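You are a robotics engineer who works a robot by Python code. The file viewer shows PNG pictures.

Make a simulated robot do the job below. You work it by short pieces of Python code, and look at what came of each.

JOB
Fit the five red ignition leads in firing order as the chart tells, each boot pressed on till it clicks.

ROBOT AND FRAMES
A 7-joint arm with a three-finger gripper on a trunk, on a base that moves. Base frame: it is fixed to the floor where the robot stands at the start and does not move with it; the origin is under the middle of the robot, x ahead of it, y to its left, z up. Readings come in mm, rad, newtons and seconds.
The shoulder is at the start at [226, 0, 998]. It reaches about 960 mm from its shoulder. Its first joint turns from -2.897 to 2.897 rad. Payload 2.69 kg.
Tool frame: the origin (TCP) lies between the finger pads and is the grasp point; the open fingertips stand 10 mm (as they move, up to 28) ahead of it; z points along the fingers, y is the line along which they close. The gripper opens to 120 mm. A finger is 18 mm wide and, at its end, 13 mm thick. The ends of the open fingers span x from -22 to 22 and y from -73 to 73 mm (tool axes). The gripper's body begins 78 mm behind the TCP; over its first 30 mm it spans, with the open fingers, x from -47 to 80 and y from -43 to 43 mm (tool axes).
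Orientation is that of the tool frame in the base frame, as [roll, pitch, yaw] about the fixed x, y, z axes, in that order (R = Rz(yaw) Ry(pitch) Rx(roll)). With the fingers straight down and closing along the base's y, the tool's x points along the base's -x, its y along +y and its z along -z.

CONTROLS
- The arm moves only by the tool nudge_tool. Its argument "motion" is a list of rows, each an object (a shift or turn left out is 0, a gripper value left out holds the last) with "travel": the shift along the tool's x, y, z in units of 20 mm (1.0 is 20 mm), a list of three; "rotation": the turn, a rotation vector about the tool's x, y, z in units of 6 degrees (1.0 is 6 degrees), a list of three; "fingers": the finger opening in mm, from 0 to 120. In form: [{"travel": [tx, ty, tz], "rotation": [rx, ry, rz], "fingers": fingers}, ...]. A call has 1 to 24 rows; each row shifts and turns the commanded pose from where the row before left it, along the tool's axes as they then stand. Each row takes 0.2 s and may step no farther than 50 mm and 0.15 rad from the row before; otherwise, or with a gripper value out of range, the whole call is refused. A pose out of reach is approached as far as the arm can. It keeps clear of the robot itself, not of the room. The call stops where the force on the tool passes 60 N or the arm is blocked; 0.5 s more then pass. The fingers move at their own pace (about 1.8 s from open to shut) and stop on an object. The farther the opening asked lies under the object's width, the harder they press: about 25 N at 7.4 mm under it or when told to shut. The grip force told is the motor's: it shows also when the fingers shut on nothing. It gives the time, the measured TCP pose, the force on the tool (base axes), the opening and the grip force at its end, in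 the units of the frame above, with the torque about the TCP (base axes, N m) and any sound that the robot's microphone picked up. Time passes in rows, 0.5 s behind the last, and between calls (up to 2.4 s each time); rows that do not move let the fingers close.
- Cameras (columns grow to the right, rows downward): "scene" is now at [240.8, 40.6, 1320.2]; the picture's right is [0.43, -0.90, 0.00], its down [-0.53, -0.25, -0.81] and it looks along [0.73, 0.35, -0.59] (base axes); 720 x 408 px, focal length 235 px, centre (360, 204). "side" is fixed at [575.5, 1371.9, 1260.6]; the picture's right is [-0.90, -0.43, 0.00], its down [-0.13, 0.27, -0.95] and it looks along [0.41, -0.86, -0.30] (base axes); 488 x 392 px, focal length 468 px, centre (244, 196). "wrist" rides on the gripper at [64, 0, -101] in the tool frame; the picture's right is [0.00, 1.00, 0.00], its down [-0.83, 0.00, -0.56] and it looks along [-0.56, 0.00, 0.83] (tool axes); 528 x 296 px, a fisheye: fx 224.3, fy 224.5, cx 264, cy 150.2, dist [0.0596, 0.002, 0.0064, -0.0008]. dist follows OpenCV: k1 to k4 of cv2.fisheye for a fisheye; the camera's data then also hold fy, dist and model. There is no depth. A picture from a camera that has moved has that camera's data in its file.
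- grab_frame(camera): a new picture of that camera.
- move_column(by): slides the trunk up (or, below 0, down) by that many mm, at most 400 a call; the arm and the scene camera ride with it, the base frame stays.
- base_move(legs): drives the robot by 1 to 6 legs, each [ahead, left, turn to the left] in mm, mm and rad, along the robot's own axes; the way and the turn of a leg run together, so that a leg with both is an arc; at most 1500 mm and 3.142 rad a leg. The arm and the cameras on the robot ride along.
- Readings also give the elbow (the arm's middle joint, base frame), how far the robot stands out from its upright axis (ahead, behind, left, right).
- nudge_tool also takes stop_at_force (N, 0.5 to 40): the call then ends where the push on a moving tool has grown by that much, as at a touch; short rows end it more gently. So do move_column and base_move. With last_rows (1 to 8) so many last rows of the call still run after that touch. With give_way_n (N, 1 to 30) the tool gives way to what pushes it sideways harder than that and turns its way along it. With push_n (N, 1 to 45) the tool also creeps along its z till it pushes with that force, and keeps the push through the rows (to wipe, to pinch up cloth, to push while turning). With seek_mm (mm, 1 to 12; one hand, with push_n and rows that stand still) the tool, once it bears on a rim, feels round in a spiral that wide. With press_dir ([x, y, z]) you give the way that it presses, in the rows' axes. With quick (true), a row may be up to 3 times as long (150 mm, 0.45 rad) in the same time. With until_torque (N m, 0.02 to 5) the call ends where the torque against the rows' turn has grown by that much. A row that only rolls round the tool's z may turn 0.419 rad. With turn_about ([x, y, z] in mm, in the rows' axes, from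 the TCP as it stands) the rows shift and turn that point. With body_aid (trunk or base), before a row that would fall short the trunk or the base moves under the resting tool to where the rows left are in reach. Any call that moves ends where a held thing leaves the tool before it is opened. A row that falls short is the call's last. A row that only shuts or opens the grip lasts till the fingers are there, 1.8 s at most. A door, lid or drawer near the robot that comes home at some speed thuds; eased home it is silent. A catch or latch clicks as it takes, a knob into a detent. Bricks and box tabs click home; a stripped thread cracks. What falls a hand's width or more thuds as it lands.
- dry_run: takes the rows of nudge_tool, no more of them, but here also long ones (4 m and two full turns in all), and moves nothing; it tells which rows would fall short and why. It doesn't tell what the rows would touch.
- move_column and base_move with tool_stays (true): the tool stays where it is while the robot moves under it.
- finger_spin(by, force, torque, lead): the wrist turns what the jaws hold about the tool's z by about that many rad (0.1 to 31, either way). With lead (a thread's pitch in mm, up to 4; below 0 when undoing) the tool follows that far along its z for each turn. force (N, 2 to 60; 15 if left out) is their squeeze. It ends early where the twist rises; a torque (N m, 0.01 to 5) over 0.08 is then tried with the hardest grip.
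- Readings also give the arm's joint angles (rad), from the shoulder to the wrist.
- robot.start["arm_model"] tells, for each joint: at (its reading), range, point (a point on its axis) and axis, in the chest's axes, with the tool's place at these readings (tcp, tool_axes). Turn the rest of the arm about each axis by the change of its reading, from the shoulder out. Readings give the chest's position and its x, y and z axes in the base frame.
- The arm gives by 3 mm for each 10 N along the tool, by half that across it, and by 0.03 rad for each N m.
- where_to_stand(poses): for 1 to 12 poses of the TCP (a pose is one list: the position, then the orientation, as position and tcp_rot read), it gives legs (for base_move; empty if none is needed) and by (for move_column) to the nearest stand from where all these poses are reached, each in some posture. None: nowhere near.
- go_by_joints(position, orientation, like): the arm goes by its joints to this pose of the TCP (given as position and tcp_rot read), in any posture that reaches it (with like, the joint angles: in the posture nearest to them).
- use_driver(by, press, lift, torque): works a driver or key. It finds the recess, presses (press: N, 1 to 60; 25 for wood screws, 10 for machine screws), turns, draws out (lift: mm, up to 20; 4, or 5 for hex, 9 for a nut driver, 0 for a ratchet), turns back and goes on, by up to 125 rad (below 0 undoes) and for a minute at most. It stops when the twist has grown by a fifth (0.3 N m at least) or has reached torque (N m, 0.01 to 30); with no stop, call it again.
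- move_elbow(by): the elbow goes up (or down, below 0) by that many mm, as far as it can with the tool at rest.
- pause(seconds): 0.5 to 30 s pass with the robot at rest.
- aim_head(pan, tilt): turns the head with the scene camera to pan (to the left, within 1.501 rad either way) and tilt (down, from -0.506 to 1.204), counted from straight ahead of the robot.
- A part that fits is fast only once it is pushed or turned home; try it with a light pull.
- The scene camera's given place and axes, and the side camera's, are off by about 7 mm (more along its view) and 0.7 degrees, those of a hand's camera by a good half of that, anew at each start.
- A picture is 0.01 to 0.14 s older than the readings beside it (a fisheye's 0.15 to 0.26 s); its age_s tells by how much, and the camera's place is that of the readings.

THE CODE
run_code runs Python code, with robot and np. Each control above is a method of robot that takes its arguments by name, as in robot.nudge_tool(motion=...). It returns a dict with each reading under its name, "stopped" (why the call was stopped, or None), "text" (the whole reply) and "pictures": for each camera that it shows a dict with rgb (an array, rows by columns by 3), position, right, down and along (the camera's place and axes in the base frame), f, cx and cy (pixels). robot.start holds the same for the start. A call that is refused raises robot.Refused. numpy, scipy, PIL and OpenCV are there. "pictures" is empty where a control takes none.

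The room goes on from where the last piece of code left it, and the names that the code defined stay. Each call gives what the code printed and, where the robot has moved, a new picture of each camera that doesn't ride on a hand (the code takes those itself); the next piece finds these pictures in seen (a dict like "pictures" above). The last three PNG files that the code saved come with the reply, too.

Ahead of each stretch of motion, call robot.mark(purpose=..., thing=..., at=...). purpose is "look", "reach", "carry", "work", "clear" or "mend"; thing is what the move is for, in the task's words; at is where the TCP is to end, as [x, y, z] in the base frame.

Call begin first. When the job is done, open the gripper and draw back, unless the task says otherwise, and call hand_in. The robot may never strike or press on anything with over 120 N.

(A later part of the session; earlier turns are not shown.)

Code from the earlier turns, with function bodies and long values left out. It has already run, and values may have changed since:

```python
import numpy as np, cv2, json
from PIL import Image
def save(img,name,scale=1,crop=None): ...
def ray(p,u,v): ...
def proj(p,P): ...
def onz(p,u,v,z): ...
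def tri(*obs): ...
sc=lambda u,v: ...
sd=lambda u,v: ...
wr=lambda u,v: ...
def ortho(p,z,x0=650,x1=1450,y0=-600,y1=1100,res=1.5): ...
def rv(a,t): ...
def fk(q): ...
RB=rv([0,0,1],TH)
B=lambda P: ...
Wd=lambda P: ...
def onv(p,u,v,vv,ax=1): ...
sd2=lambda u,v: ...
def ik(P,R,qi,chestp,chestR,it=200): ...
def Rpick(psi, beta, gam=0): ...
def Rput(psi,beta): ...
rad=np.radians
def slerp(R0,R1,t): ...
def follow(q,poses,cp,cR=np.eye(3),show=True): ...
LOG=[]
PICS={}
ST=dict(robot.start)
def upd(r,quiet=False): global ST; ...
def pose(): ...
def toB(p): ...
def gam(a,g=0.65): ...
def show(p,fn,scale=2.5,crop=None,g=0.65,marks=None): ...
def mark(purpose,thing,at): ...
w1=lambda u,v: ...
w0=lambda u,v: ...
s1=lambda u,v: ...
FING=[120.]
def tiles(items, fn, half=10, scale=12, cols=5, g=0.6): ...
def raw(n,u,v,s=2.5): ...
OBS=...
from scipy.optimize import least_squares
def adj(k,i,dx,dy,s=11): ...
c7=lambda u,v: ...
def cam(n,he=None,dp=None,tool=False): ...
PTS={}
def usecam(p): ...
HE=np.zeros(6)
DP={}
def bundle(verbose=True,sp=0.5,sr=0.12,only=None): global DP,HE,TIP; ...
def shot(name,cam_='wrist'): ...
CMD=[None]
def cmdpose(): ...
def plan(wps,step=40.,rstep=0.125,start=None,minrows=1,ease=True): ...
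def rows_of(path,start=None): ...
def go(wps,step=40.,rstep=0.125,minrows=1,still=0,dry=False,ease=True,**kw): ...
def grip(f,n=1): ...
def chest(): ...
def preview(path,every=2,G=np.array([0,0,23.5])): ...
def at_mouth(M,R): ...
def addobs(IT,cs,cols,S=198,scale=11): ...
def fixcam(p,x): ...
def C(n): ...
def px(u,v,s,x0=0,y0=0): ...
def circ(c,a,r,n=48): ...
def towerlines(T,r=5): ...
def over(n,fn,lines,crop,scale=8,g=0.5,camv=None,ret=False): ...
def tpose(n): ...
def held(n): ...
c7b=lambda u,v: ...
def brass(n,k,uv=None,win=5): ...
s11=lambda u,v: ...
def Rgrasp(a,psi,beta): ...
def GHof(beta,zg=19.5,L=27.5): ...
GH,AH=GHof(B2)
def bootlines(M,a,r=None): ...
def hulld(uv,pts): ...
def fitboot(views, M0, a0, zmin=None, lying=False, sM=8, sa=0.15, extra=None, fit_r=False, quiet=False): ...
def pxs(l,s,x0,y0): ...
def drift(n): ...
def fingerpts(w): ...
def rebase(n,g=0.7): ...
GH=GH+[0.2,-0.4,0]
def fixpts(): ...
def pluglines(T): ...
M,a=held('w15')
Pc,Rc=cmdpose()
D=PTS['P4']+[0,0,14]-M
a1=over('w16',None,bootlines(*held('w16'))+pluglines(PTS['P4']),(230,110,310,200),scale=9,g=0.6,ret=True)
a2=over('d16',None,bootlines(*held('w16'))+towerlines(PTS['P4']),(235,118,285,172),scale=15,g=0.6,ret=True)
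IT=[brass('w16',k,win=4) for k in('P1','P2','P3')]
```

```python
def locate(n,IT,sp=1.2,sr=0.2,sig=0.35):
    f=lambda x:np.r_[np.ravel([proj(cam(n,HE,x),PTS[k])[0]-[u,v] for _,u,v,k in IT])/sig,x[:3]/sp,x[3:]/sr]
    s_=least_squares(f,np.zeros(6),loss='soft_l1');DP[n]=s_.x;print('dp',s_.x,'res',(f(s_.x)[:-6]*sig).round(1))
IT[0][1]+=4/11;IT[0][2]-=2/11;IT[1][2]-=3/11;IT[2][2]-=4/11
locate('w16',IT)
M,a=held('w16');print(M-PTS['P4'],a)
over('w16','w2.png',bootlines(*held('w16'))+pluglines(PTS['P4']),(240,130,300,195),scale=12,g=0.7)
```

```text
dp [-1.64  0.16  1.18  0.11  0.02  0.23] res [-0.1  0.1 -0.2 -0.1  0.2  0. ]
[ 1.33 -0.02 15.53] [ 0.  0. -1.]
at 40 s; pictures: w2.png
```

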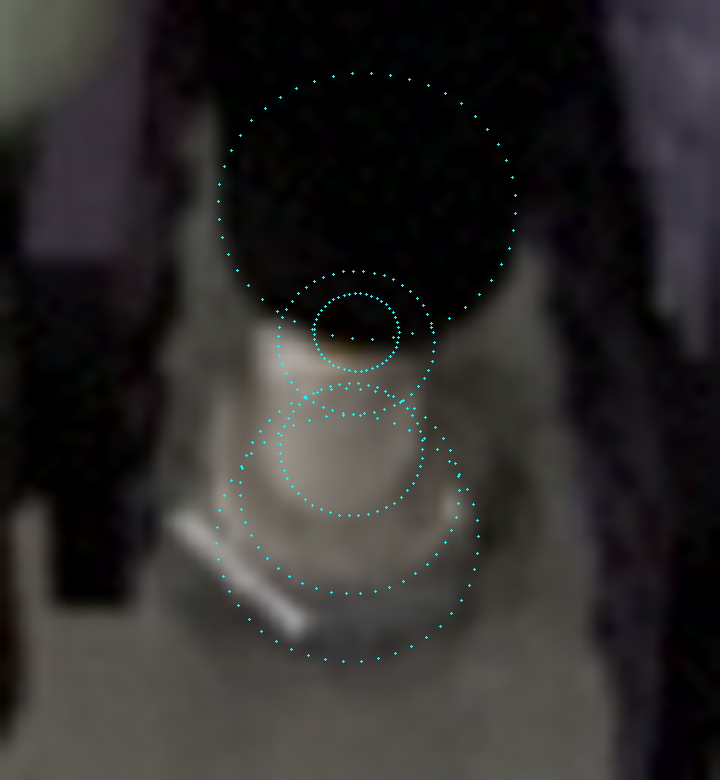

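```python
def seat(n,key,corr=(0,0),thing='lead boot'):
    """lower the boot on; if it has slid in, press it till it clicks"""
    M,a=held(n);T=PTS[key];d=M-T;Pc,Rc=cmdpose();Pa=Pc-[d[0]-corr[0],d[1]-corr[1],0]
    mark('work',thing,at_mouth(T-[0,0,20],Rc))
    z0=Pc[2]-d[2]     # commanded TCP height at which the mouth is level with the top
    r=go([((Pa[0],Pa[1],z0+max(d[2]*0.4,3)),Rc),((Pa[0],Pa[1],z0-19),Rc)],step=2.5,stop_at_force=6)
    depth=z0-pose()[0][2];print('depth',round(depth,1))
    return depth,z0
def press(z0,F=24,extra=13):
    Pc,Rc=cmdpose()
    f0=max(ST['contact_force'][2],0)
    r=go([((Pc[0],Pc[1],z0-20-extra),Rc)],step=1.5,stop_at_force=max(F-f0,5))
    print('depth',round(z0-pose()[0][2],1),'heard',r.get('heard'));return r
depth,z0=seat('w16','P4',(0.4,0.6),'lead boot onto plug 4')
if depth>6:r=press(z0)
shot('w17');over('w17','w2.png',bootlines(*held('w17'))+pluglines(PTS['P4']),(220,80,320,210))
```

```text
P [1062.  -289.8 1005.3] z [ 0.84  0.21 -0.49] x [0.48 0.11 0.87] F [ 3.2  1.4 -0.9] T [ 0.04 -0.09  0.04] w 18.1 g 24.7 stop stopped in row 13: the force on the tool changed by as much as was asked; the commanded pose now lies on the row's line, as far along as the tool got
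  q [-0.546, 1.78, 1.41, 1.759, 2.384, 1.559, -1.424] elbow [ 716.  -12. 1073.] chest [ 299. -166.  993.]
  >> joints allow a turn about the tool's z of: [4.538, -1.92]
  >> stopped in row 13: the force on the tool changed by as much as was asked; the commanded pose now lies on the row's line, as far along as the tool got
  rows 14 off [-0.7  1.1  7.5] [ 0.49 -0.4   0.03]
depth 11.5
P [1063.3 -288.1  994.3] z [ 0.85  0.21 -0.48] x [0.46 0.11 0.88] F [ 5.5  1.8 16.3] T [ 0.11 -0.33  0.  ] w 18.1 g 25.0 stop None
  q [-0.55, 1.761, 1.435, 1.78, 2.426, 1.552, -1.452] elbow [ 718.   -8. 1066.] chest [ 299. -166.  992.]
  >> joints allow a turn about the tool's z of: [4.712, -1.92]
  >> heard: snap
  rows 15 off [ 1.2  1.8 10.5] [ 0.07 -1.1  -0.01]
depth 22.5 heard snap
at 46 s; pictures: scene, side, w2.png
```

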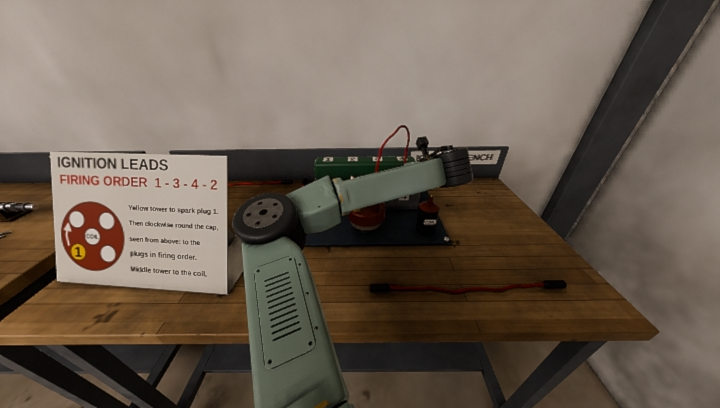

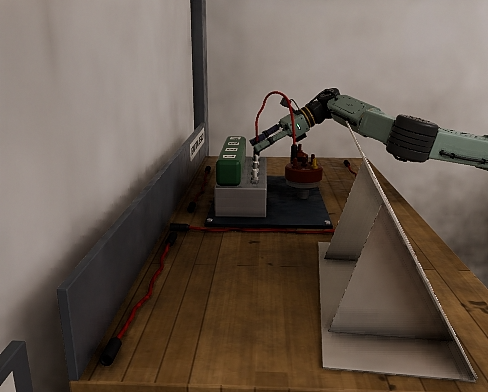

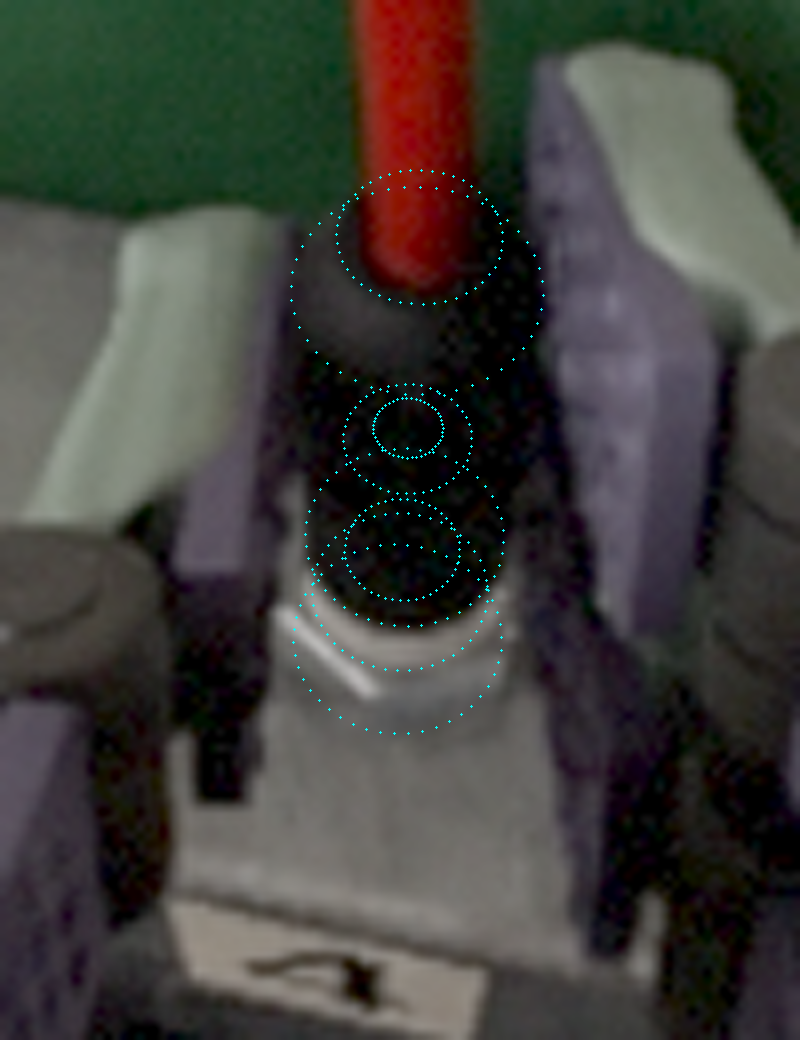

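```python
def pull(up=3.2):
    Pc,Rc=cmdpose();Ps=pose()[0]
    r=go([((Pc[0],Pc[1],Ps[2]+up),Rc)],step=3.5,still=2);print('rose',round(pose()[0][2]-Ps[2],1));return r
r=pull(3.5)
if r['contact_force'][2]<-3 and not r.get('heard'):
    Pc,Rc=cmdpose();mark('clear','lead boot on plug 4',Pc-Rc[:,2]*60)
    grip(26)
    go([(Pc-Rc[:,2]*60,Rc,32)],step=30)
    show(shot('w18'),'w.png')
print('chart',tri((C('s0'),*px(630,83,4,160,100)),(C('d6'),346,121)),tri((C('s12'),226.5,155.5),(C('d6'),346,121)),onz(C('s12'),228,294,860),onz(C('w3'),*px(525,534,2.5),862),onz(C('w3'),*px(808,546,2.5),862))
print('C near',onz(C('w3'),*px(675,501,2.5),869),onz(C('w3'),*px(598,499,2.5),869))
```

```text
P [1063.8 -289.8  995.2] z [ 0.84  0.21 -0.5 ] x [0.49 0.11 0.87] F [ -0.5   1.9 -10.7] T [0.07 0.13 0.02] w 18.1 g 24.9 stop None
  q [-0.545, 1.77, 1.419, 1.763, 2.388, 1.559, -1.429] elbow [ 717.  -12. 1070.] chest [ 300. -165.  992.]
  >> mean force: [-0.45, 1.81, -9.58]
  >> joints allow a turn about the tool's z of: [4.538, -1.92]
  rows 4 off [ 1.7  0.1 -2.6] [0.02 0.53 0.02]
rose 0.9
P [1063.5 -290.4  999.3] z [ 0.84  0.21 -0.5 ] x [0.49 0.11 0.86] F [-0.6  0.3  0.3] T [-0.01 -0.01  0.01] w 25.9 g 0.0 stop None
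  q [-0.545, 1.77, 1.419, 1.759, 2.388, 1.557, -1.426] elbow [ 717.  -12. 1070.] chest [ 300. -167.  992.]
  >> mean force: [-0.09, 0.37, -1.32]
  >> joints allow a turn about the tool's z of: [4.538, -1.92]
P [1012.3 -302.4 1030.4] z [ 0.84  0.21 -0.5 ] x [0.49 0.11 0.87] F [-0.3  0.4 -0.1] T [0.   0.03 0.01] w 31.8 g 0.0 stop None
  q [-0.56, 1.822, 1.34, 1.883, 2.316, 1.679, -1.468] elbow [ 711.  -10. 1090.] chest [ 300. -167.  992.]
  >> joints allow a turn about the tool's z of: [4.538, -1.92]
  rows 5 off [0.9 0.3 3.1] [-0.05  0.46 -0.13]
chart (array([ 892.59,  130.34, 1125.49]), [0.7, 0.7]) (array([ 892.92,  130.79, 1125.76]), [1.0, 1.0]) [744.53 143.39 860.  ] [933.   129.61 862.  ] [744.73 143.92 862.  ]
C near [836.36  71.13 869.  ] [878.88  70.22 869.  ]
at 51 s; pictures: scene, side, w.png
```

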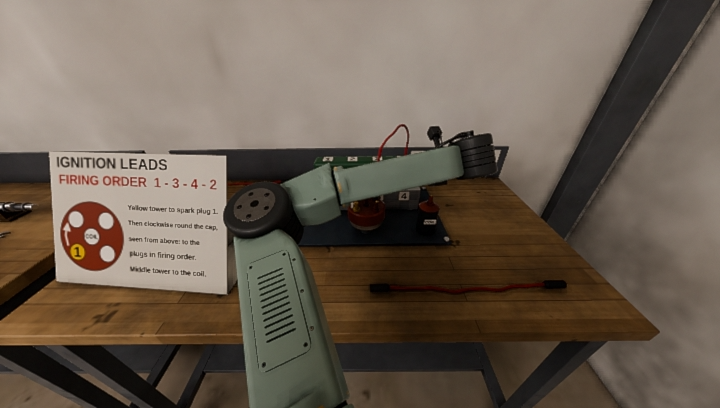

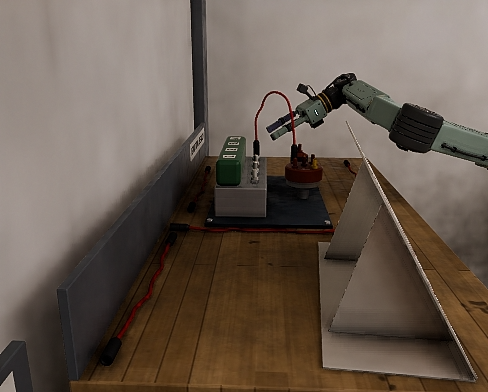

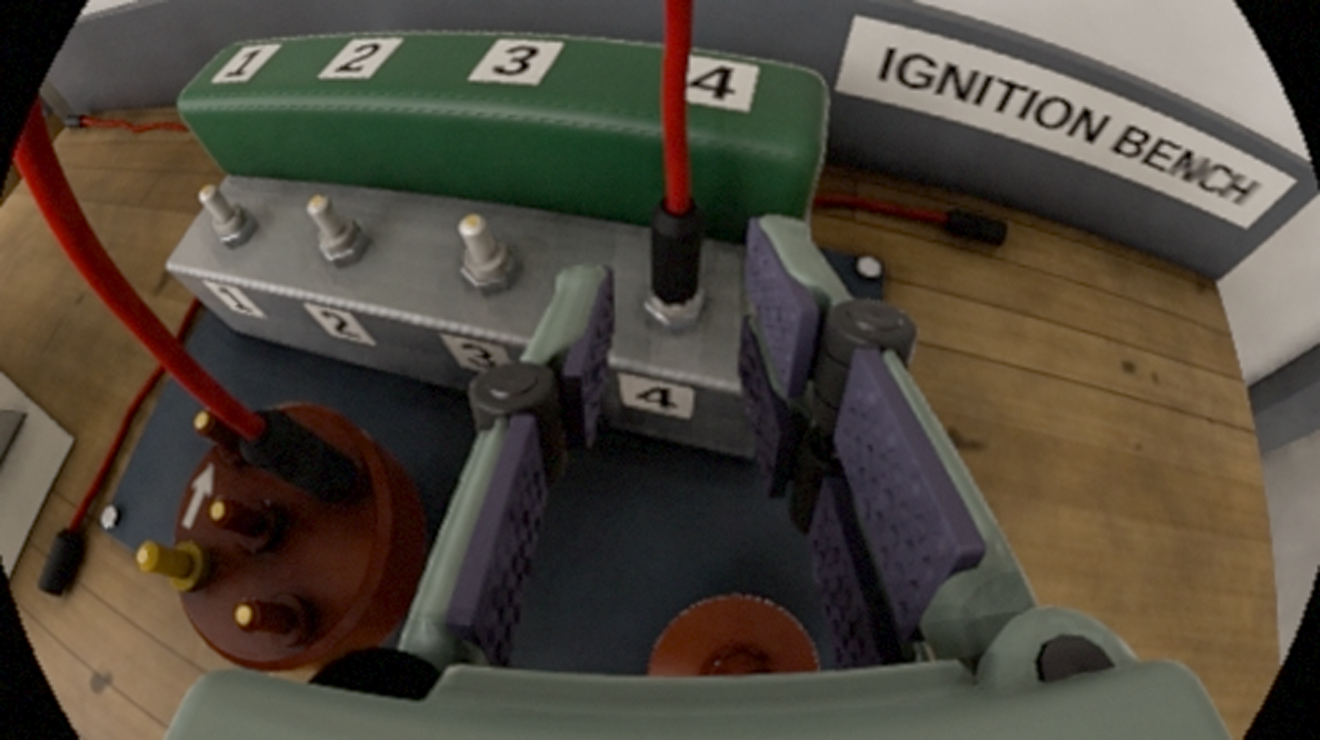

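```python
IT=[brass('w18',k,win=4) for k in('P1','P2','P3','TC','T1','T2','T3','sFL')]
tiles(IT,'t.png',half=9,scale=11,cols=8)
def box(x0,x1,y0,y1,z0,z1,n=12):
    L=[];t=np.linspace(0,1,n)[:,None];c=np.array([[x,y,z] for x in(x0,x1) for y in(y0,y1) for z in(z0,z1)],float)
    for i in range(8):
        for b_ in(1,2,4):
            if not i&b_:L.append(c[i]+(c[i|b_]-c[i])*t)
    return np.vstack(L)
def armlines(st):
    cp=B(st['chest position']);cR=RB.T@np.array(st['chest axes']).T;p,R,pts,axs=fk(np.array(st['joint angles']));pts=pts@cR.T+cp;axs=axs@cR.T;p=cR@p+cp;R=cR@R
    L=[box(-27,27,-43,43,-140,-78)@R.T+p,box(-47,-27,-20,20,-131,-92)@R.T+p,circ(p-R[:,2]*160,R[:,2],35)]
    for s_ in(-40,40):L+= [circ(pts[5]+s_*axs[5],axs[5],40),circ(pts[3]+s_*1.25*axs[3],axs[3],50)]
    return L
st1=LOG[1]
over('s1','s.png',armlines(st1),(400,70,510,235),scale=7,g=0.7)
over('d1','d.png',armlines(st1),(310,35,460,160),scale=7,g=0.7)
```

```text
at 51 s; pictures: t.png, s.png, d.png
```

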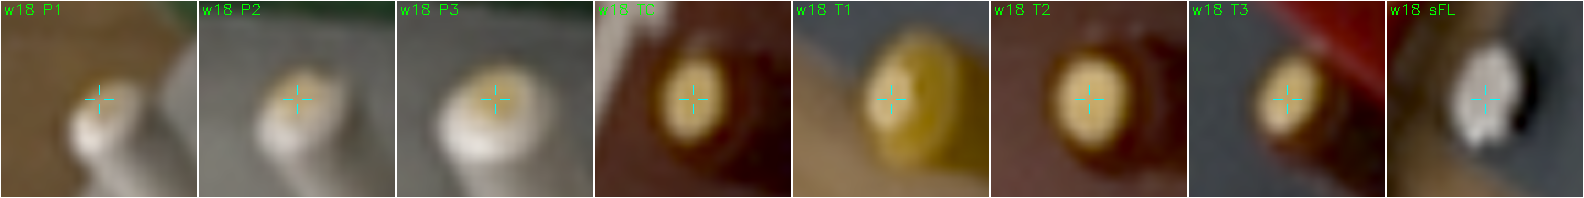

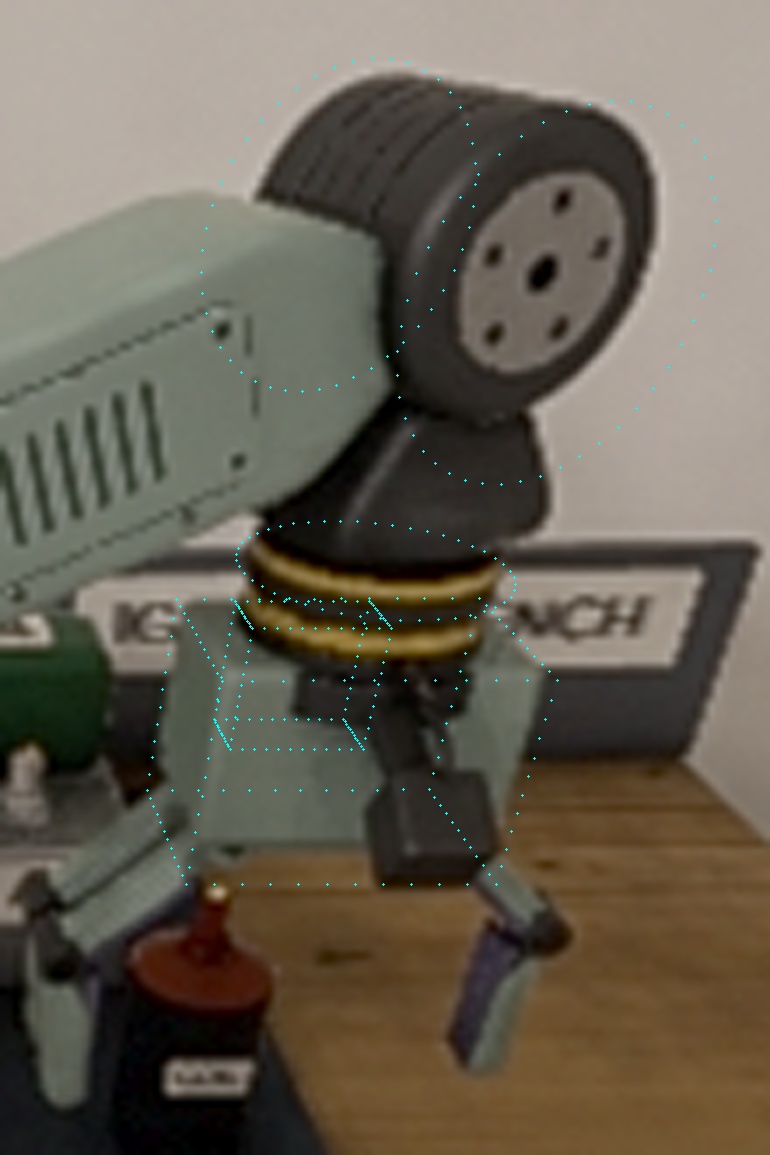

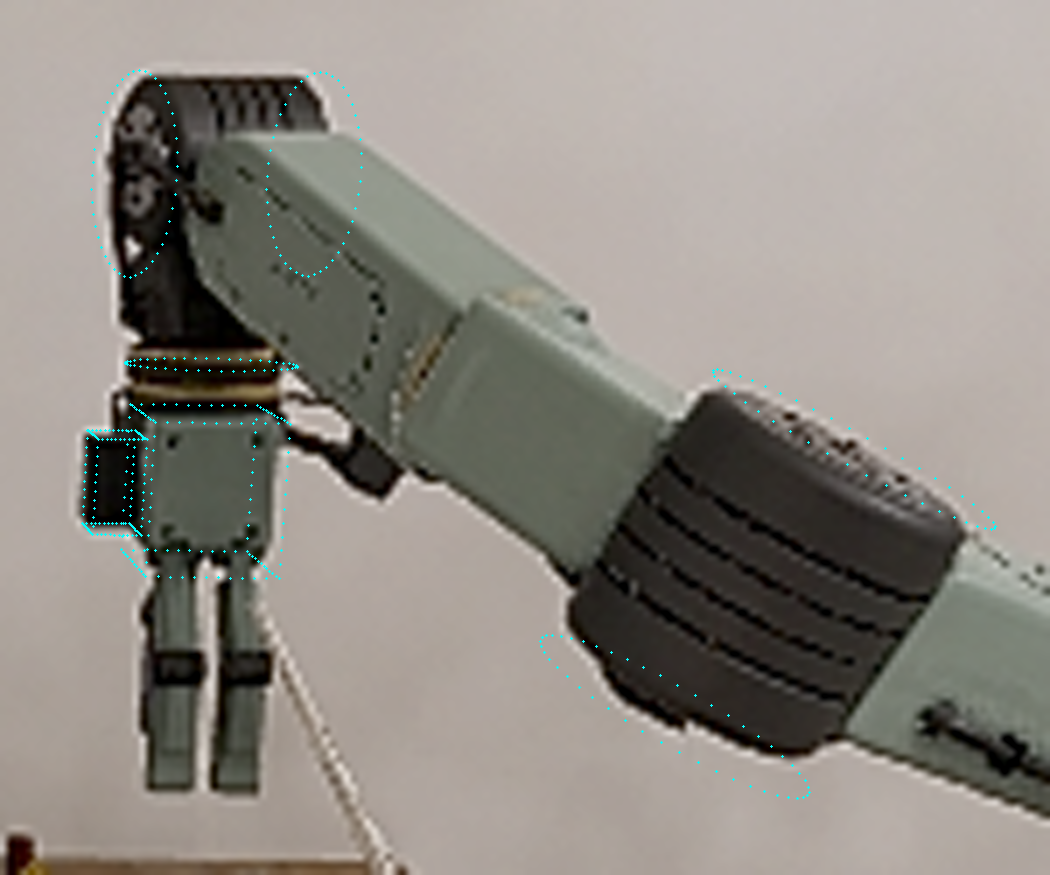

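```python
for it_,c in zip(IT,[(0,0),(0,-2),(0,-3),(0,1),(-2,-1),(1,2),(0,-1),(2,-1)]):
    OBS.setdefault(it_[3],[]).append([it_[0],it_[1]+c[0]/11,it_[2]+c[1]/11])
bundle(sp=0.9,sr=0.2,only=('T1','T2','T3','T4','TC','CO','P1','P2','P3'));fixpts()
def sdbox(P,lo,hi):
    c=(np.array(lo)+hi)/2;h=(np.array(hi)-lo)/2;q=np.abs(P-c)-h;return np.linalg.norm(np.maximum(q,0),axis=1)+np.minimum(q.max(1),0)
def sdcyl(P,c,r,z0,z1):
    a=np.hypot(P[:,0]-c[0],P[:,1]-c[1])-r;b_=np.abs(P[:,2]-(z0+z1)/2)-(z1-z0)/2;return np.hypot(np.maximum(a,0),np.maximum(b_,0))+np.minimum(np.maximum(a,b_),0)
from scipy.spatial import cKDTree
def quad(a,b_,c,d,n=40):
    t=np.linspace(0,1,n);a,b_,c,d=map(lambda x:np.array(x,float),(a,b_,c,d))
    return np.array([(a*(1-s)+b_*s)*(1-r_)+(d*(1-s)+c*s)*r_ for s in t for r_ in t])
CH=np.vstack([quad((744.5,143.5,860),(893,130.5,1126),(925,545,1126),(777,557,860),70),quad((755,185,860),(930,172,860),(870,176,1075),(870,176,1075))])
CHT=cKDTree(CH)
FITTED={'T4','P4'};ARCH={}
def arch(a,b_,top=1150):
    A=PTS[a]+[0,0,24];Bq=PTS[b_]+[0,0,24];t=np.linspace(0,np.pi,60);s=(1-np.cos(t))/2
    P=A+np.outer(s,Bq-A);P[:,2]+=(top-(A[2]+Bq[2])/2)*np.sin(t)**0.8;return P
ARCH['4']=arch('T4','P4')
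def env(P,skip=()):
    d={'table':sdbox(P,(655,-720,820),(1300,590,860)),'plate':sdbox(P,(895,-400,860),(1195,46,869)),'block':sdbox(P,(1047,-337,860),(1175,6,943)),'cover':sdbox(P,(1110,-333,940),(1172,3,1013)),
       'board':sdbox(P,(1288,-720,860),(1400,590,990)),'wall':1345-P[:,0],'chart':CHT.query(P)[0]-2,'cap':sdcyl(P,PTS['TC'],51,860,961),'coil':sdcyl(P,PTS['CO'],25,860,955)}
    for k in('T1','T2','T3','T4','TC','CO','P1','P2','P3','P4'):
        T=PTS[k];d[k]=sdcyl(P,T,9,T[2]-40,T[2]+24) if k in FITTED else np.minimum(sdcyl(P,T,5,T[2]-40,T[2]),sdcyl(P,T,9,T[2]-40,T[2]-21))
    for k,A in ARCH.items():d['arch'+k]=cKDTree(A).query(P)[0]-3.5
    return {k:v for k,v in d.items() if k not in skip}
def surf(x0,x1,y0,y1,z0,z1,h=7):
    g=[np.linspace(a,b_,max(2,int(abs(b_-a)/h)+1)) for a,b_ in((x0,x1),(y0,y1),(z0,z1))];X=np.stack(np.meshgrid(*g,indexing='ij'),-1).reshape(-1,3)
    m=np.zeros(len(X),bool)
    for i in range(3):m|=(X[:,i]==g[i][0])|(X[:,i]==g[i][-1])
    return X[m]
BODY=np.vstack([surf(-27,27,-43,43,-140,-78),surf(-47,-27,-20,20,-131,-92)]);CAMB=surf(48,86,-17,17,-135,-92)
def fingers(w):
    h=w/2;L=[]
    for sg,xs in((-1,[(-9,9)]),(1,[(-22,-4),(4,22)])):
        for x0,x1 in xs:
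            L.append(surf(x0,x1,sg*h,sg*(h+13),-15,28,5));L.append(surf(x0-1,x1+1,sg*(h+4),sg*(h+20),-28,-13,5))
            Pq=surf(x0,x1,0,13,-78,-28,6);Pq[:,1]=sg*(Pq[:,1]+np.interp(Pq[:,2],[-78,-28],[22,h+4]));L.append(Pq)
    return np.vstack(L)
def check(path,skip=(),thr=25,q=None,ch=None,wmin=18,hold=False):
    cp,cR=chest() if ch is None else ch;q=np.array(ST['joint angles']) if q is None else q;best={};qs=[];emax=0
    for i,(P,R,f) in enumerate(path):
        q,e=ik(P,R,q,cp,cR);emax=max(emax,e);qs.append(q);pts=fk(q)[2]@cR.T+cp;t=np.linspace(0,1,25)[:,None]
        parts={'fing':(fingers(max(f,wmin))@R.T+P,0),'body':(BODY@R.T+P,0),'cam':(CAMB@R.T+P,0),'flange':(P-R[:,2]*(150+70*t),33),'wrist':(pts[5][None],50),'fore':(pts[3]+(pts[5]-pts[3])*t,42),'elbow':(pts[3][None],63),'upper':(pts[1]+(pts[3]-pts[1])*t,55)}
        if hold:parts['boot']=(P+R@GH-np.outer(np.linspace(8,40,6),R@AH),9)
        for pn,(X,r_) in parts.items():
            for k,v in env(X,skip).items():
                m=v.min()-r_
                if m<best.get((pn,k),(1e9,))[0]:best[(pn,k)]=(m,i)
    qs=np.array(qs);print('rows',len(path),'ik err %.3f'%emax,'qmin',qs.min(0),'qmax',qs.max(0),'end elbow',pts[3].round(),'wrist',pts[5].round())
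    print('; '.join('%s-%s %.0f@%d'%(*k,*v) for k,v in sorted(best.items(),key=lambda x:x[1][0]) if v[0]<thr));return q
B3=rad(8);GH,AH=GHof(B3,23.5,26)
Mc=np.array([837,71,869.]);Rg=Rpick(rad(179),B3,rad(4));print(Rg[:,2])
Pg=Mc-Rg@GH;Pc,Rc=cmdpose()
wps=[((905,-290,1075),slerp(Rc,Rg,0.3)),((850,-130,1060),slerp(Rc,Rg,0.75)),(Pg-Rg[:,2]*60+[0,-5,0],Rg,38)]
path=go(wps,dry=True);q_=check(path+[(Pg,Rg,32)])
```

```text
HE [-1.49 -3.87  2.87  0.47 -0.47 -0.14] sd [0.56 0.4  0.8  0.12 0.12 0.14] tip 27.09 cost 19.8
CO [ 950.6 -336.5  987. ] sd [0.8 0.8 0.9] res [0.  0.1 0.2 0.3 0.3]
T1 [ 922.3 -140.9  987.4] sd [0.7 0.6 0.8] res [0.1 0.  0.1 0.1 0.1 0.1]
T3 [ 973.4 -140.3  987.2] sd [0.8 0.6 0.8] res [0.2 0.1 0.1]
T4 [ 974.3 -191.7  987. ] sd [0.7 0.6 0.8] res [0.2 0.2 0.3 0.2]
TC [ 948.2 -166.2  987.3] sd [0.6 0.5 0.8] res [0.  0.  0.1 0.  0.  0.1]
P1 [1077.1  -44.7  980.4] sd [1.2 0.9 1. ] res [0.6 0.3 0.2 0.1 0.5 0.4]
P2 [1077.9 -125.1  980.5] sd [1.  0.7 0.9] res [0.4 0.1 0.1 0.2 0.1]
P3 [1078.7 -205.1  981. ] sd [1.  0.7 1. ] res [0.2 0.3 0.2 0.2 0.1 0. ]
T2 [ 923.1 -191.9  987.4] sd [0.7 0.6 0.9] res [0. 0.]
tool [ 0.97  0.31 -0.38 -0.27 -0.35 -0.09]
{'w15': array([ 0.9, -1.2,  0.1, -0.1, -0.1,  0. ]), 'w18': array([-0.4,  0.3, -0.8, -0. ,  0. ,  0.1]), 'w2': array([ 0.7, -1.6,  0.6, -0.1, -0.2, -0.9]), 'w3': array([-0.4, -0.6,  0.7, -0. ,  0. , -0.1]), 'w6': array([-0.4,  0.1, -1. ,  0. ,  0. , -0. ]), 'w7': array([-0.1, -0.1,  0.3,  0. , -0. , -0. ])}
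[-0.14 -0.07 -0.99]
17 every row is in reach
rows 18 ik err 0.000 qmin [-1.22  1.67  0.9   1.38  1.22  1.7  -1.47] qmax [-0.57  1.86  1.33  1.94  2.28  2.01 -0.29] end elbow [ 556.  157. 1035.] wrist [ 899.   88. 1125.]
wrist-chart -9@17; fore-chart -4@17; fing-table 1@17; body-chart 7@16; fing-plate 11@17; flange-chart 11@17
at 51 s; pictures: scene, side
```

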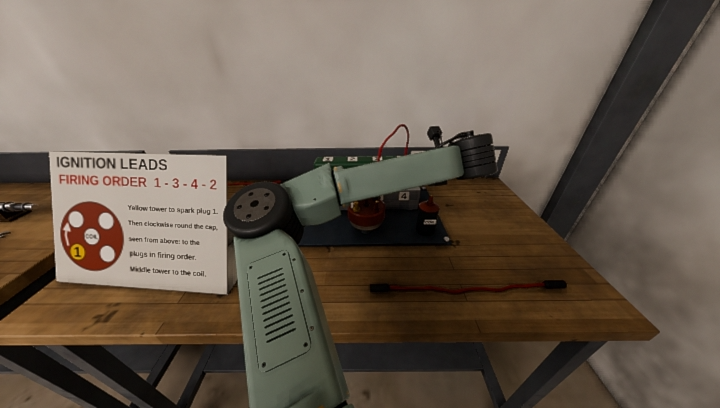

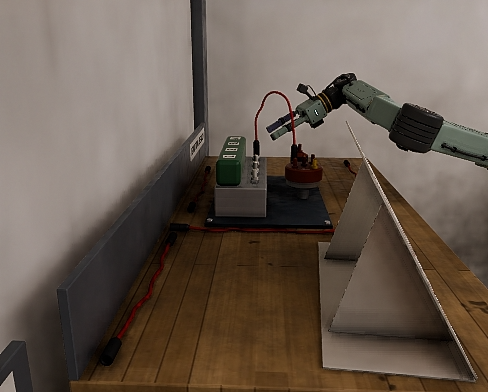

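```python
Rg=Rpick(rad(179),B3,rad(-5));print(Rg[:,2])
Pg=Mc-Rg@GH+[0,0,1.5]
wps=[((905,-290,1070),slerp(Rc,Rg,0.3)),((850,-130,1045),slerp(Rc,Rg,0.7)),(Pg-Rg[:,2]*55,Rg,38)]
path=go(wps,dry=True);q_=check(path+[(Pg,Rg,30)],thr=40);print(q_)
```

```text
[-0.14  0.09 -0.99]
17 every row is in reach
rows 18 ik err 0.000 qmin [-1.2   1.7   0.96  1.48  1.33  1.7  -1.47] qmax [-0.57  1.87  1.36  1.94  2.28  2.01 -0.36] end elbow [ 561.  152. 1047.] wrist [ 898.   48. 1126.]
fing-table 1@17; fing-plate 10@17; wrist-chart 31@17; fore-chart 32@17; body-chart 35@16; fing-CO 37@2
[-1.2   1.7   1.36  1.57  1.47  1.94 -0.38]
at 51 s; pictures: scene, side
```

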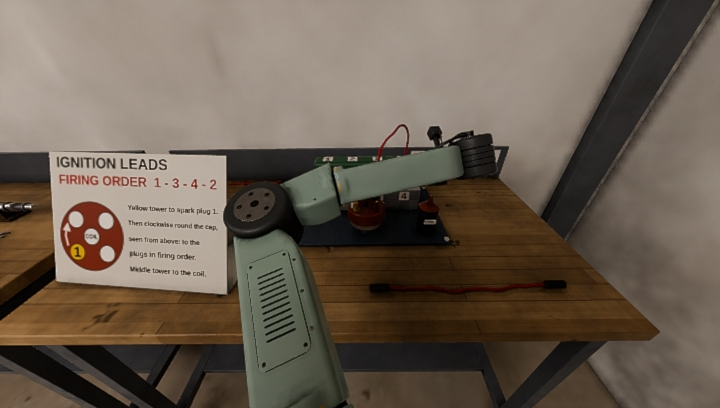

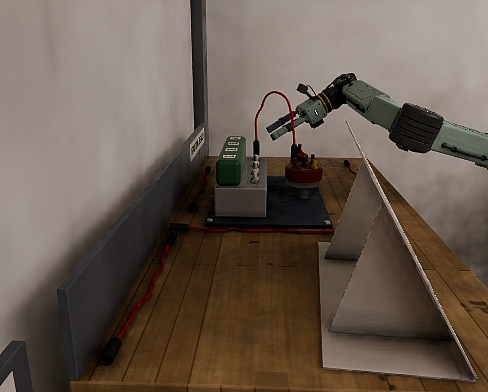

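```python
rebase('w18')
mark('reach','near boot of the left lead',Pg)
go(wps)
shot('w19');print(drift('w19'));show(PICS['w19'],'w.png')
over('w19','w2.png',bootlines(Mc,[-1,0.02,0]),(220,40,320,150),g=0.6)
```

```text
P [873.   62.5 948.4] z [-0.14  0.09 -0.99] x [ 0.99 -0.01 -0.14] F [0.4 0.7 0.3] T [-0.02 -0.01  0.03] w 38.1 g 0.1 stop None
  q [-1.175, 1.899, 1.431, 1.484, 1.29, 1.892, -0.337] elbow [ 561.  136. 1114.] chest [ 300. -167.  992.]
  >> joints allow a turn about the tool's z of: [3.316, -2.793]
  rows 17 off [-0.8 -1.1  0.5] [-0.03 -0.06 -0.04]
(array([ 0.8, -0.6,  2.9]), array([0.02, 0.04, 0.19]))
at 55 s; pictures: scene, side, w.png, w2.png
```

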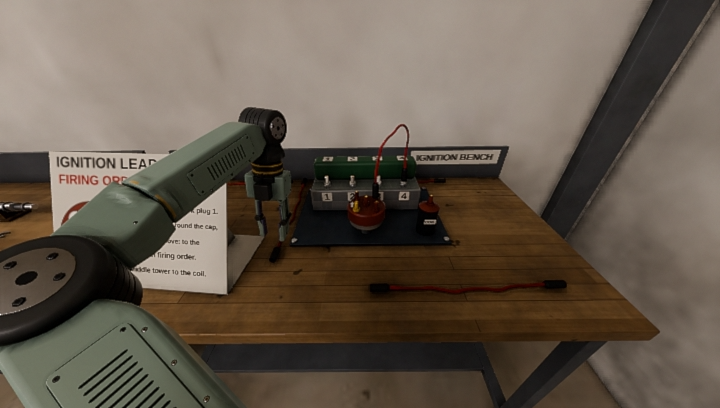

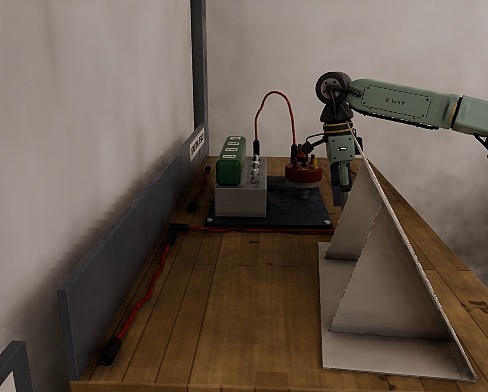

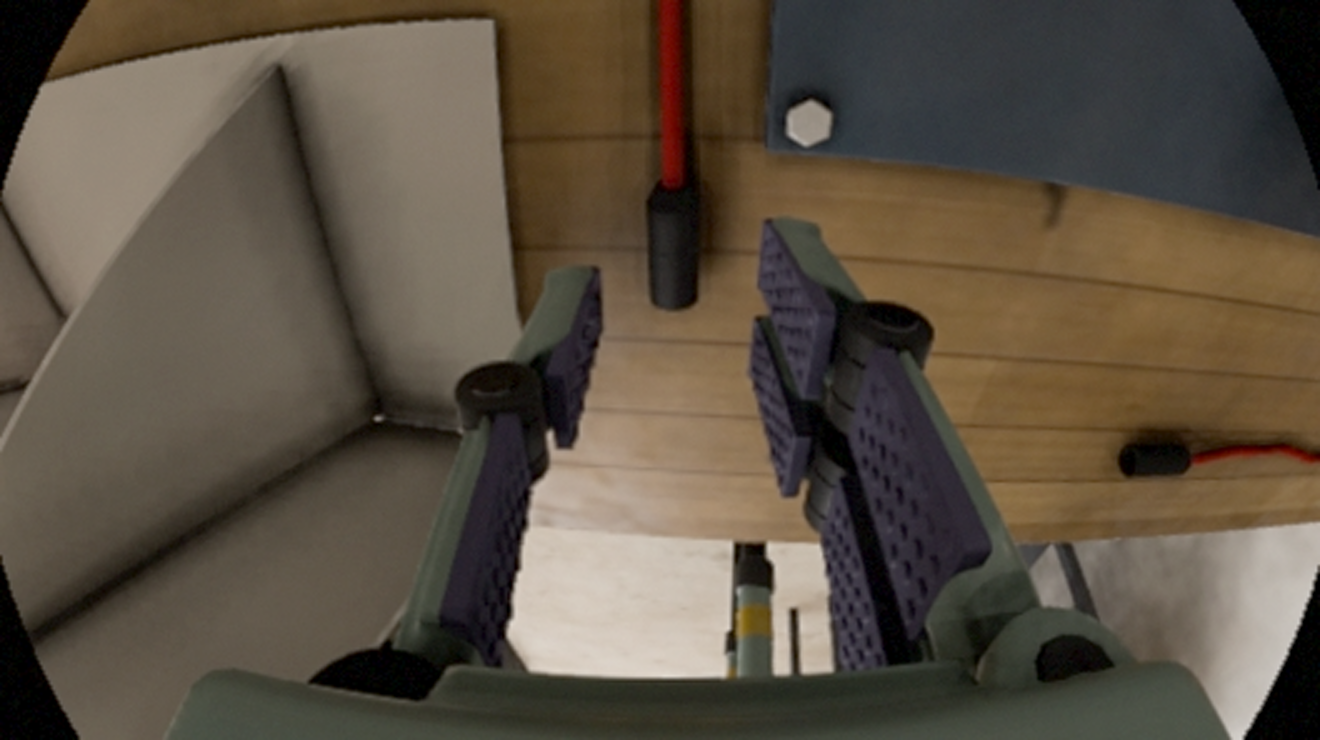

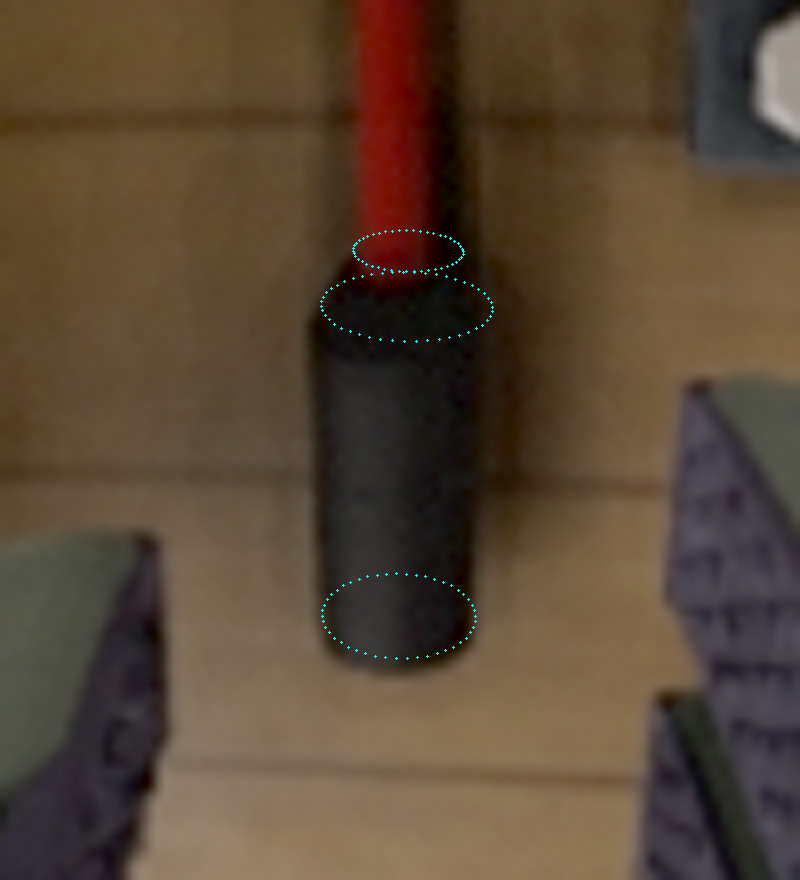

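```python
P,R=tpose('w19');DP['w19']=np.r_[(pose()[0]-P)*0.5,0,0,0]
V=(C('w19'),pxs([(308,330),(313,450),(320,620),(482,330),(478,480),(474,620),(397,673),(345,660),(450,660)],8,220,40),px(395,290,8,220,40))
Mc,ac=fitboot([V],Mc,[-1,0,0],zmin=860,lying=True)
print(proj(C('w19'),PTS['sFL']),px(809,122,2.5))
rebase('w19')
def lowest(P,R,w):return (fingerpts(w)@R.T+P)[:,2].min()
def pick_lying(M,a,beta,gamma,w=28,L=27.5):
    global GH,AH
    Rg=Rpick(np.arctan2(a[1],a[0]),beta,gamma);GH,AH=GHof(beta,23.5,L);Pg=M-Rg@GH
    lift=860-lowest(Pg,Rg,w);Pg=Pg-Rg[:,2]*lift/(-Rg[2,2]);print('grasp',Pg,'axis depth zg',23.5+lift)
    go([(Pg-Rg[:,2]*7,Rg,w)],step=22)
    r=go([(Pg+Rg[:,2]*4,Rg)],step=1.3,stop_at_force=2.5)
    return Pg,Rg
Pg,Rg=pick_lying(Mc,ac,B3,rad(-5))
shot('w20');over('w20','w2.png',bootlines(Mc,ac),(220,70,320,180),g=0.6)
```

```text
M [834.8  70.8 868.8] a [-1.   -0.01 -0.  ] r 8.71 sd [0.59 0.24 0.72 0.01 0.01 0.05] cost 2.3
[[322.5  48.9]] (323.3, 48.5)
grasp [865.74  68.9  893.03] axis depth zg 24.554074752295264
P [866.   67.2 897.9] z [-0.14  0.09 -0.99] x [ 0.99  0.02 -0.14] F [-0.5  0.1  0.3] T [-0.03 -0.01 -0.01] w 27.9 g 0.0 stop None
  q [-1.213, 1.834, 1.482, 1.564, 1.335, 1.82, -0.379] elbow [ 554.  144. 1094.] chest [ 300. -167.  992.]
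  >> joints allow a turn about the tool's z of: [3.316, -2.618]
  rows 6 off [-0.7 -1.1 -2. ] [-0.03 -0.12  0.07]
P [864.9  67.3 894.6] z [-0.14  0.08 -0.99] x [ 0.99  0.02 -0.14] F [0.  0.  0.5] T [-0.04  0.01  0.  ] w 27.9 g 0.2 stop stopped in row 8: the force on the tool changed by as much as was asked; the commanded pose now lies on the row's line, as far along as the tool got
  q [-1.216, 1.829, 1.487, 1.571, 1.339, 1.812, -0.382] elbow [ 553.  146. 1088.] chest [ 300. -167.  992.]
  >> joints allow a turn about the tool's z of: [3.316, -2.618]
  >> stopped in row 8: the force on the tool changed by as much as was asked; the commanded pose now lies on the row's line, as far along as the tool got
  rows 9 off [-0.2 -2.   5.5] [-0.14 -0.12 -0.03]
at 59 s; pictures: scene, side, w2.png
```

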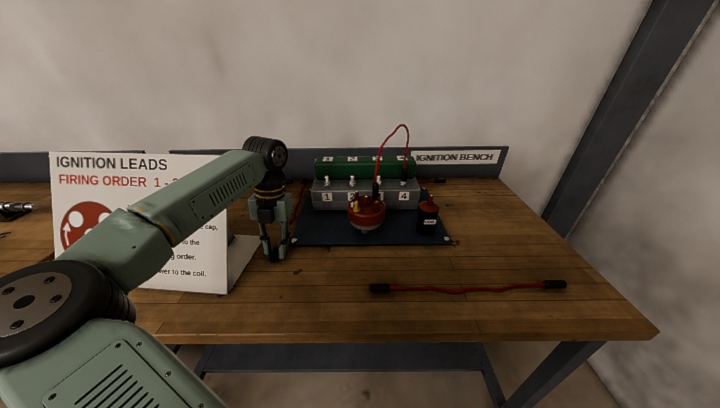

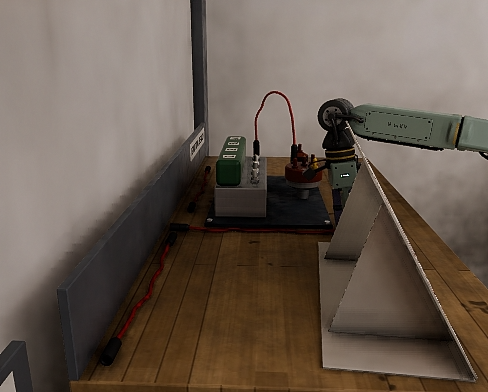

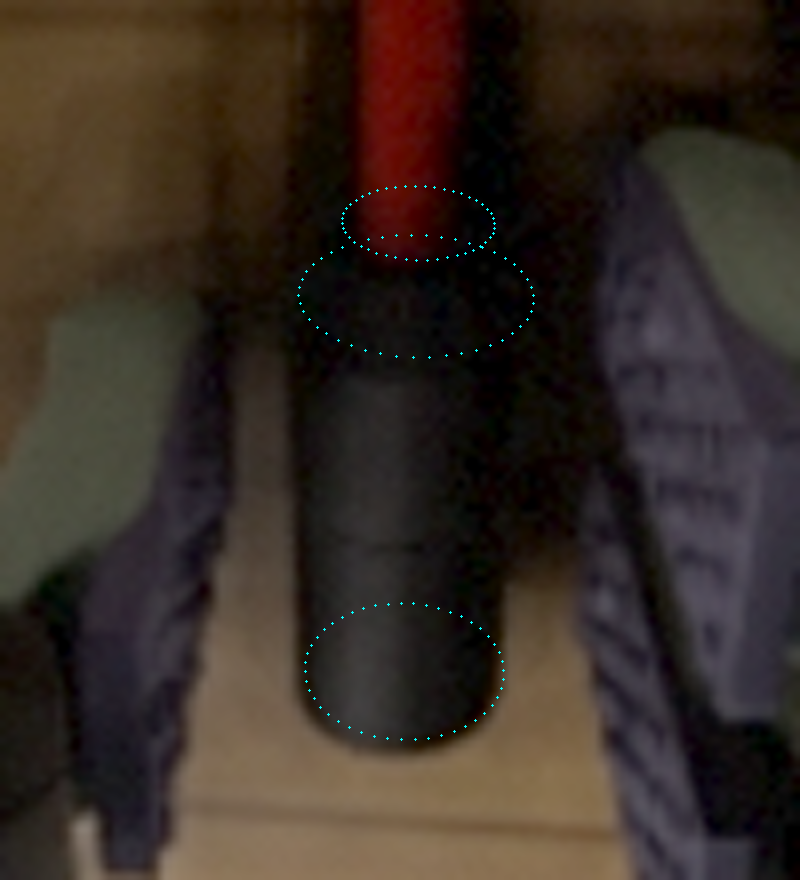

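```python
def close_down(dz=1.3):
    Pc,Rc=cmdpose()
    r=upd(robot.nudge_tool(motion=[{'travel':[0,0,dz/20]},{'fingers':0}]));FING[0]=0.;CMD[0]=(Pc+Rc[:,2]*dz,Rc);return r
close_down(1.3)
shot('w21');over('w21','w2.png',bootlines(*held('w21')),(220,70,320,180),g=0.5)
print(tpose('w21')[0],drift('w21'))
```

```text
P [865.3  69.1 891.5] z [-0.14  0.08 -0.99] x [ 0.99  0.02 -0.14] F [-0.3 -0.6  0.5] T [-0.05 -0.04  0.01] w 18.2 g 24.9 stop None
  q [-1.216, 1.827, 1.487, 1.571, 1.34, 1.812, -0.38] elbow [ 550.  148. 1086.] chest [ 300. -167.  992.]
  >> joints allow a turn about the tool's z of: [3.316, -2.618]
[866.35  69.04 891.66] (array([ 1.6,  1.7, -1.7]), array([-0.01,  0.15,  0.18]))
at 59 s; pictures: scene, side, w2.png
```

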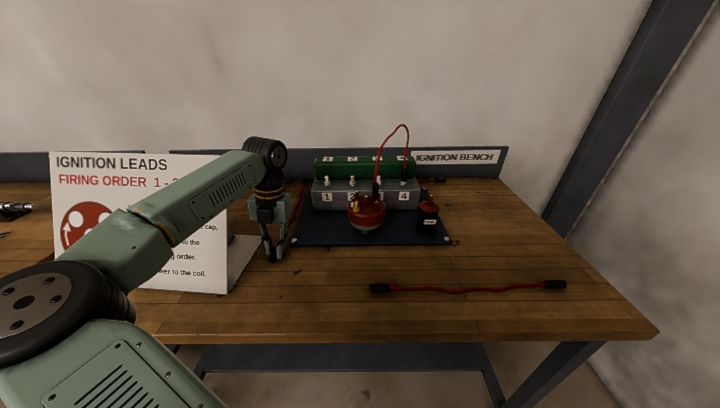

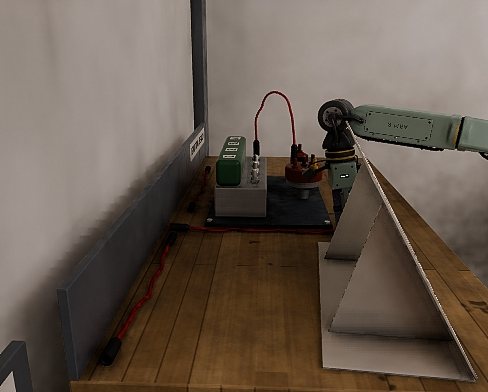

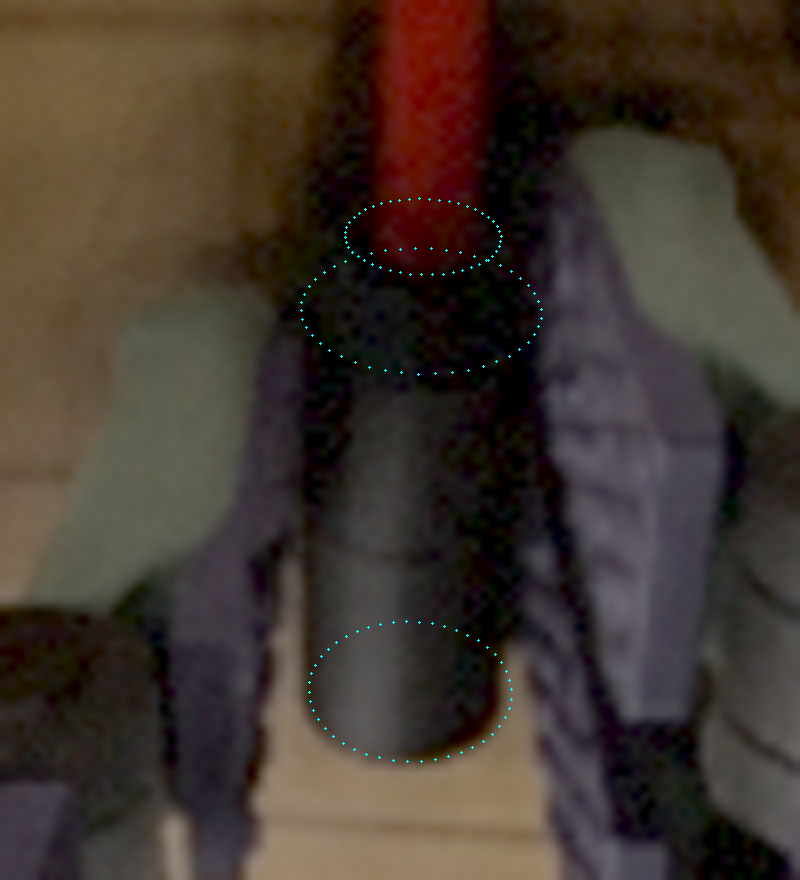

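```python
rebase('w21',0.9);GH=GH+[0,-0.5,0]
Pc,Rc=cmdpose();R1=Rput(rad(-50),B3)
Ra=slerp(Rc,Rput(rad(-5),B3),0.13);Rb=slerp(Rc,Rput(rad(-20),B3),0.6);Rd=Rput(rad(-38),B3+rad(6))
wps=[(at_mouth((822,50,925),Ra),Ra),(at_mouth((800,15,1000),Rb),Rb),(at_mouth((860,-45,1022),Rd),Rd),(at_mouth(PTS['T3']+[-22,26,34],R1),R1)]
path=go(wps,dry=True);q_=check(path,thr=40,hold=True);preview(path,3)
print('seated:');check([(at_mouth(PTS['T3']-[0,0,21],R1),R1,23)],thr=20,q=q_)
```

```text
20 every row is in reach
rows 20 ik err 0.000 qmin [-1.76  1.11  0.89  1.6   1.24  0.99 -0.47] qmax [-1.24  1.88  1.46  2.26  1.41  1.8   0.46] end elbow [516. 147. 854.] wrist [ 786.   82. 1085.]
boot-table 9@0; fing-table 10@0; fing-plate 13@0; boot-plate 24@0; wrist-chart 33@0; body-chart 36@0; fore-chart 39@0
0 boot [860.  67. 879.] a [-1.   -0.   -0.03] z [-0.11  0.08 -0.99] wrist [ 888.   46. 1135.] elb [ 545.  149. 1091.] [-1.24  1.84  1.46  1.6   1.33  1.8  -0.39] e0.00
3 boot [841.  41. 953.] a [-0.94  0.02 -0.33] z [ 0.2   0.05 -0.98] wrist [ 790.   29. 1207.] elb [ 471.  168. 1108.] [-1.46  1.86  1.21  1.86  1.31  1.66 -0.47] e0.00
6 boot [822.  27. 999.] a [-0.78  0.06 -0.63] z [ 0.51 -0.05 -0.86] wrist [ 689.   39. 1221.] elb [ 396.  187. 1068.] [-1.66  1.73  1.    2.09  1.35  1.48 -0.44] e0.00
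9 boot [ 818.    7. 1026.] a [-0.53  0.09 -0.84] z [ 0.74 -0.2  -0.65] wrist [ 627.   60. 1194.] elb [359. 192. 991.] [-1.76  1.51  0.9   2.23  1.4   1.29 -0.32] e0.00
12 boot [ 836.  -18. 1042.] a [-0.26  0.1  -0.96] z [ 0.81 -0.41 -0.41] wrist [ 625.   90. 1147.] elb [372. 183. 906.] [-1.73  1.27  0.89  2.25  1.39  1.13 -0.04] e0.00
15 boot [ 882.  -65. 1050.] a [-0.05  0.05 -1.  ] z [ 0.73 -0.66 -0.2 ] wrist [ 694.  105. 1103.] elb [439. 164. 852.] [-1.53  1.11  0.9   2.11  1.28  1.04  0.3 ] e0.00
18 boot [ 947. -111. 1049.] a [-0.  0. -1.] z [ 0.64 -0.75 -0.14] wrist [ 780.   84. 1086.] elb [511. 148. 854.] [-1.32  1.12  0.92  1.94  1.24  0.99  0.45] e0.00
19 boot [ 951. -115. 1049.] a [ 0. -0. -1.] z [ 0.64 -0.76 -0.14] wrist [ 786.   82. 1085.] elb [516. 147. 854.] [-1.3   1.12  0.92  1.93  1.24  0.99  0.46] e0.00
seated:
rows 1 ik err 0.000 qmin [-1.27  1.03  1.01  1.93  1.33  0.93  0.51] qmax [-1.27  1.03  1.01  1.93  1.33  0.93  0.51] end elbow [521. 129. 823.] wrist [ 808.   56. 1030.]
fing-T1 5@0; fing-TC 6@0; fing-T3 6@0; fore-table 6@0; fing-cap 11@0
at 59 s; pictures: scene, side
```

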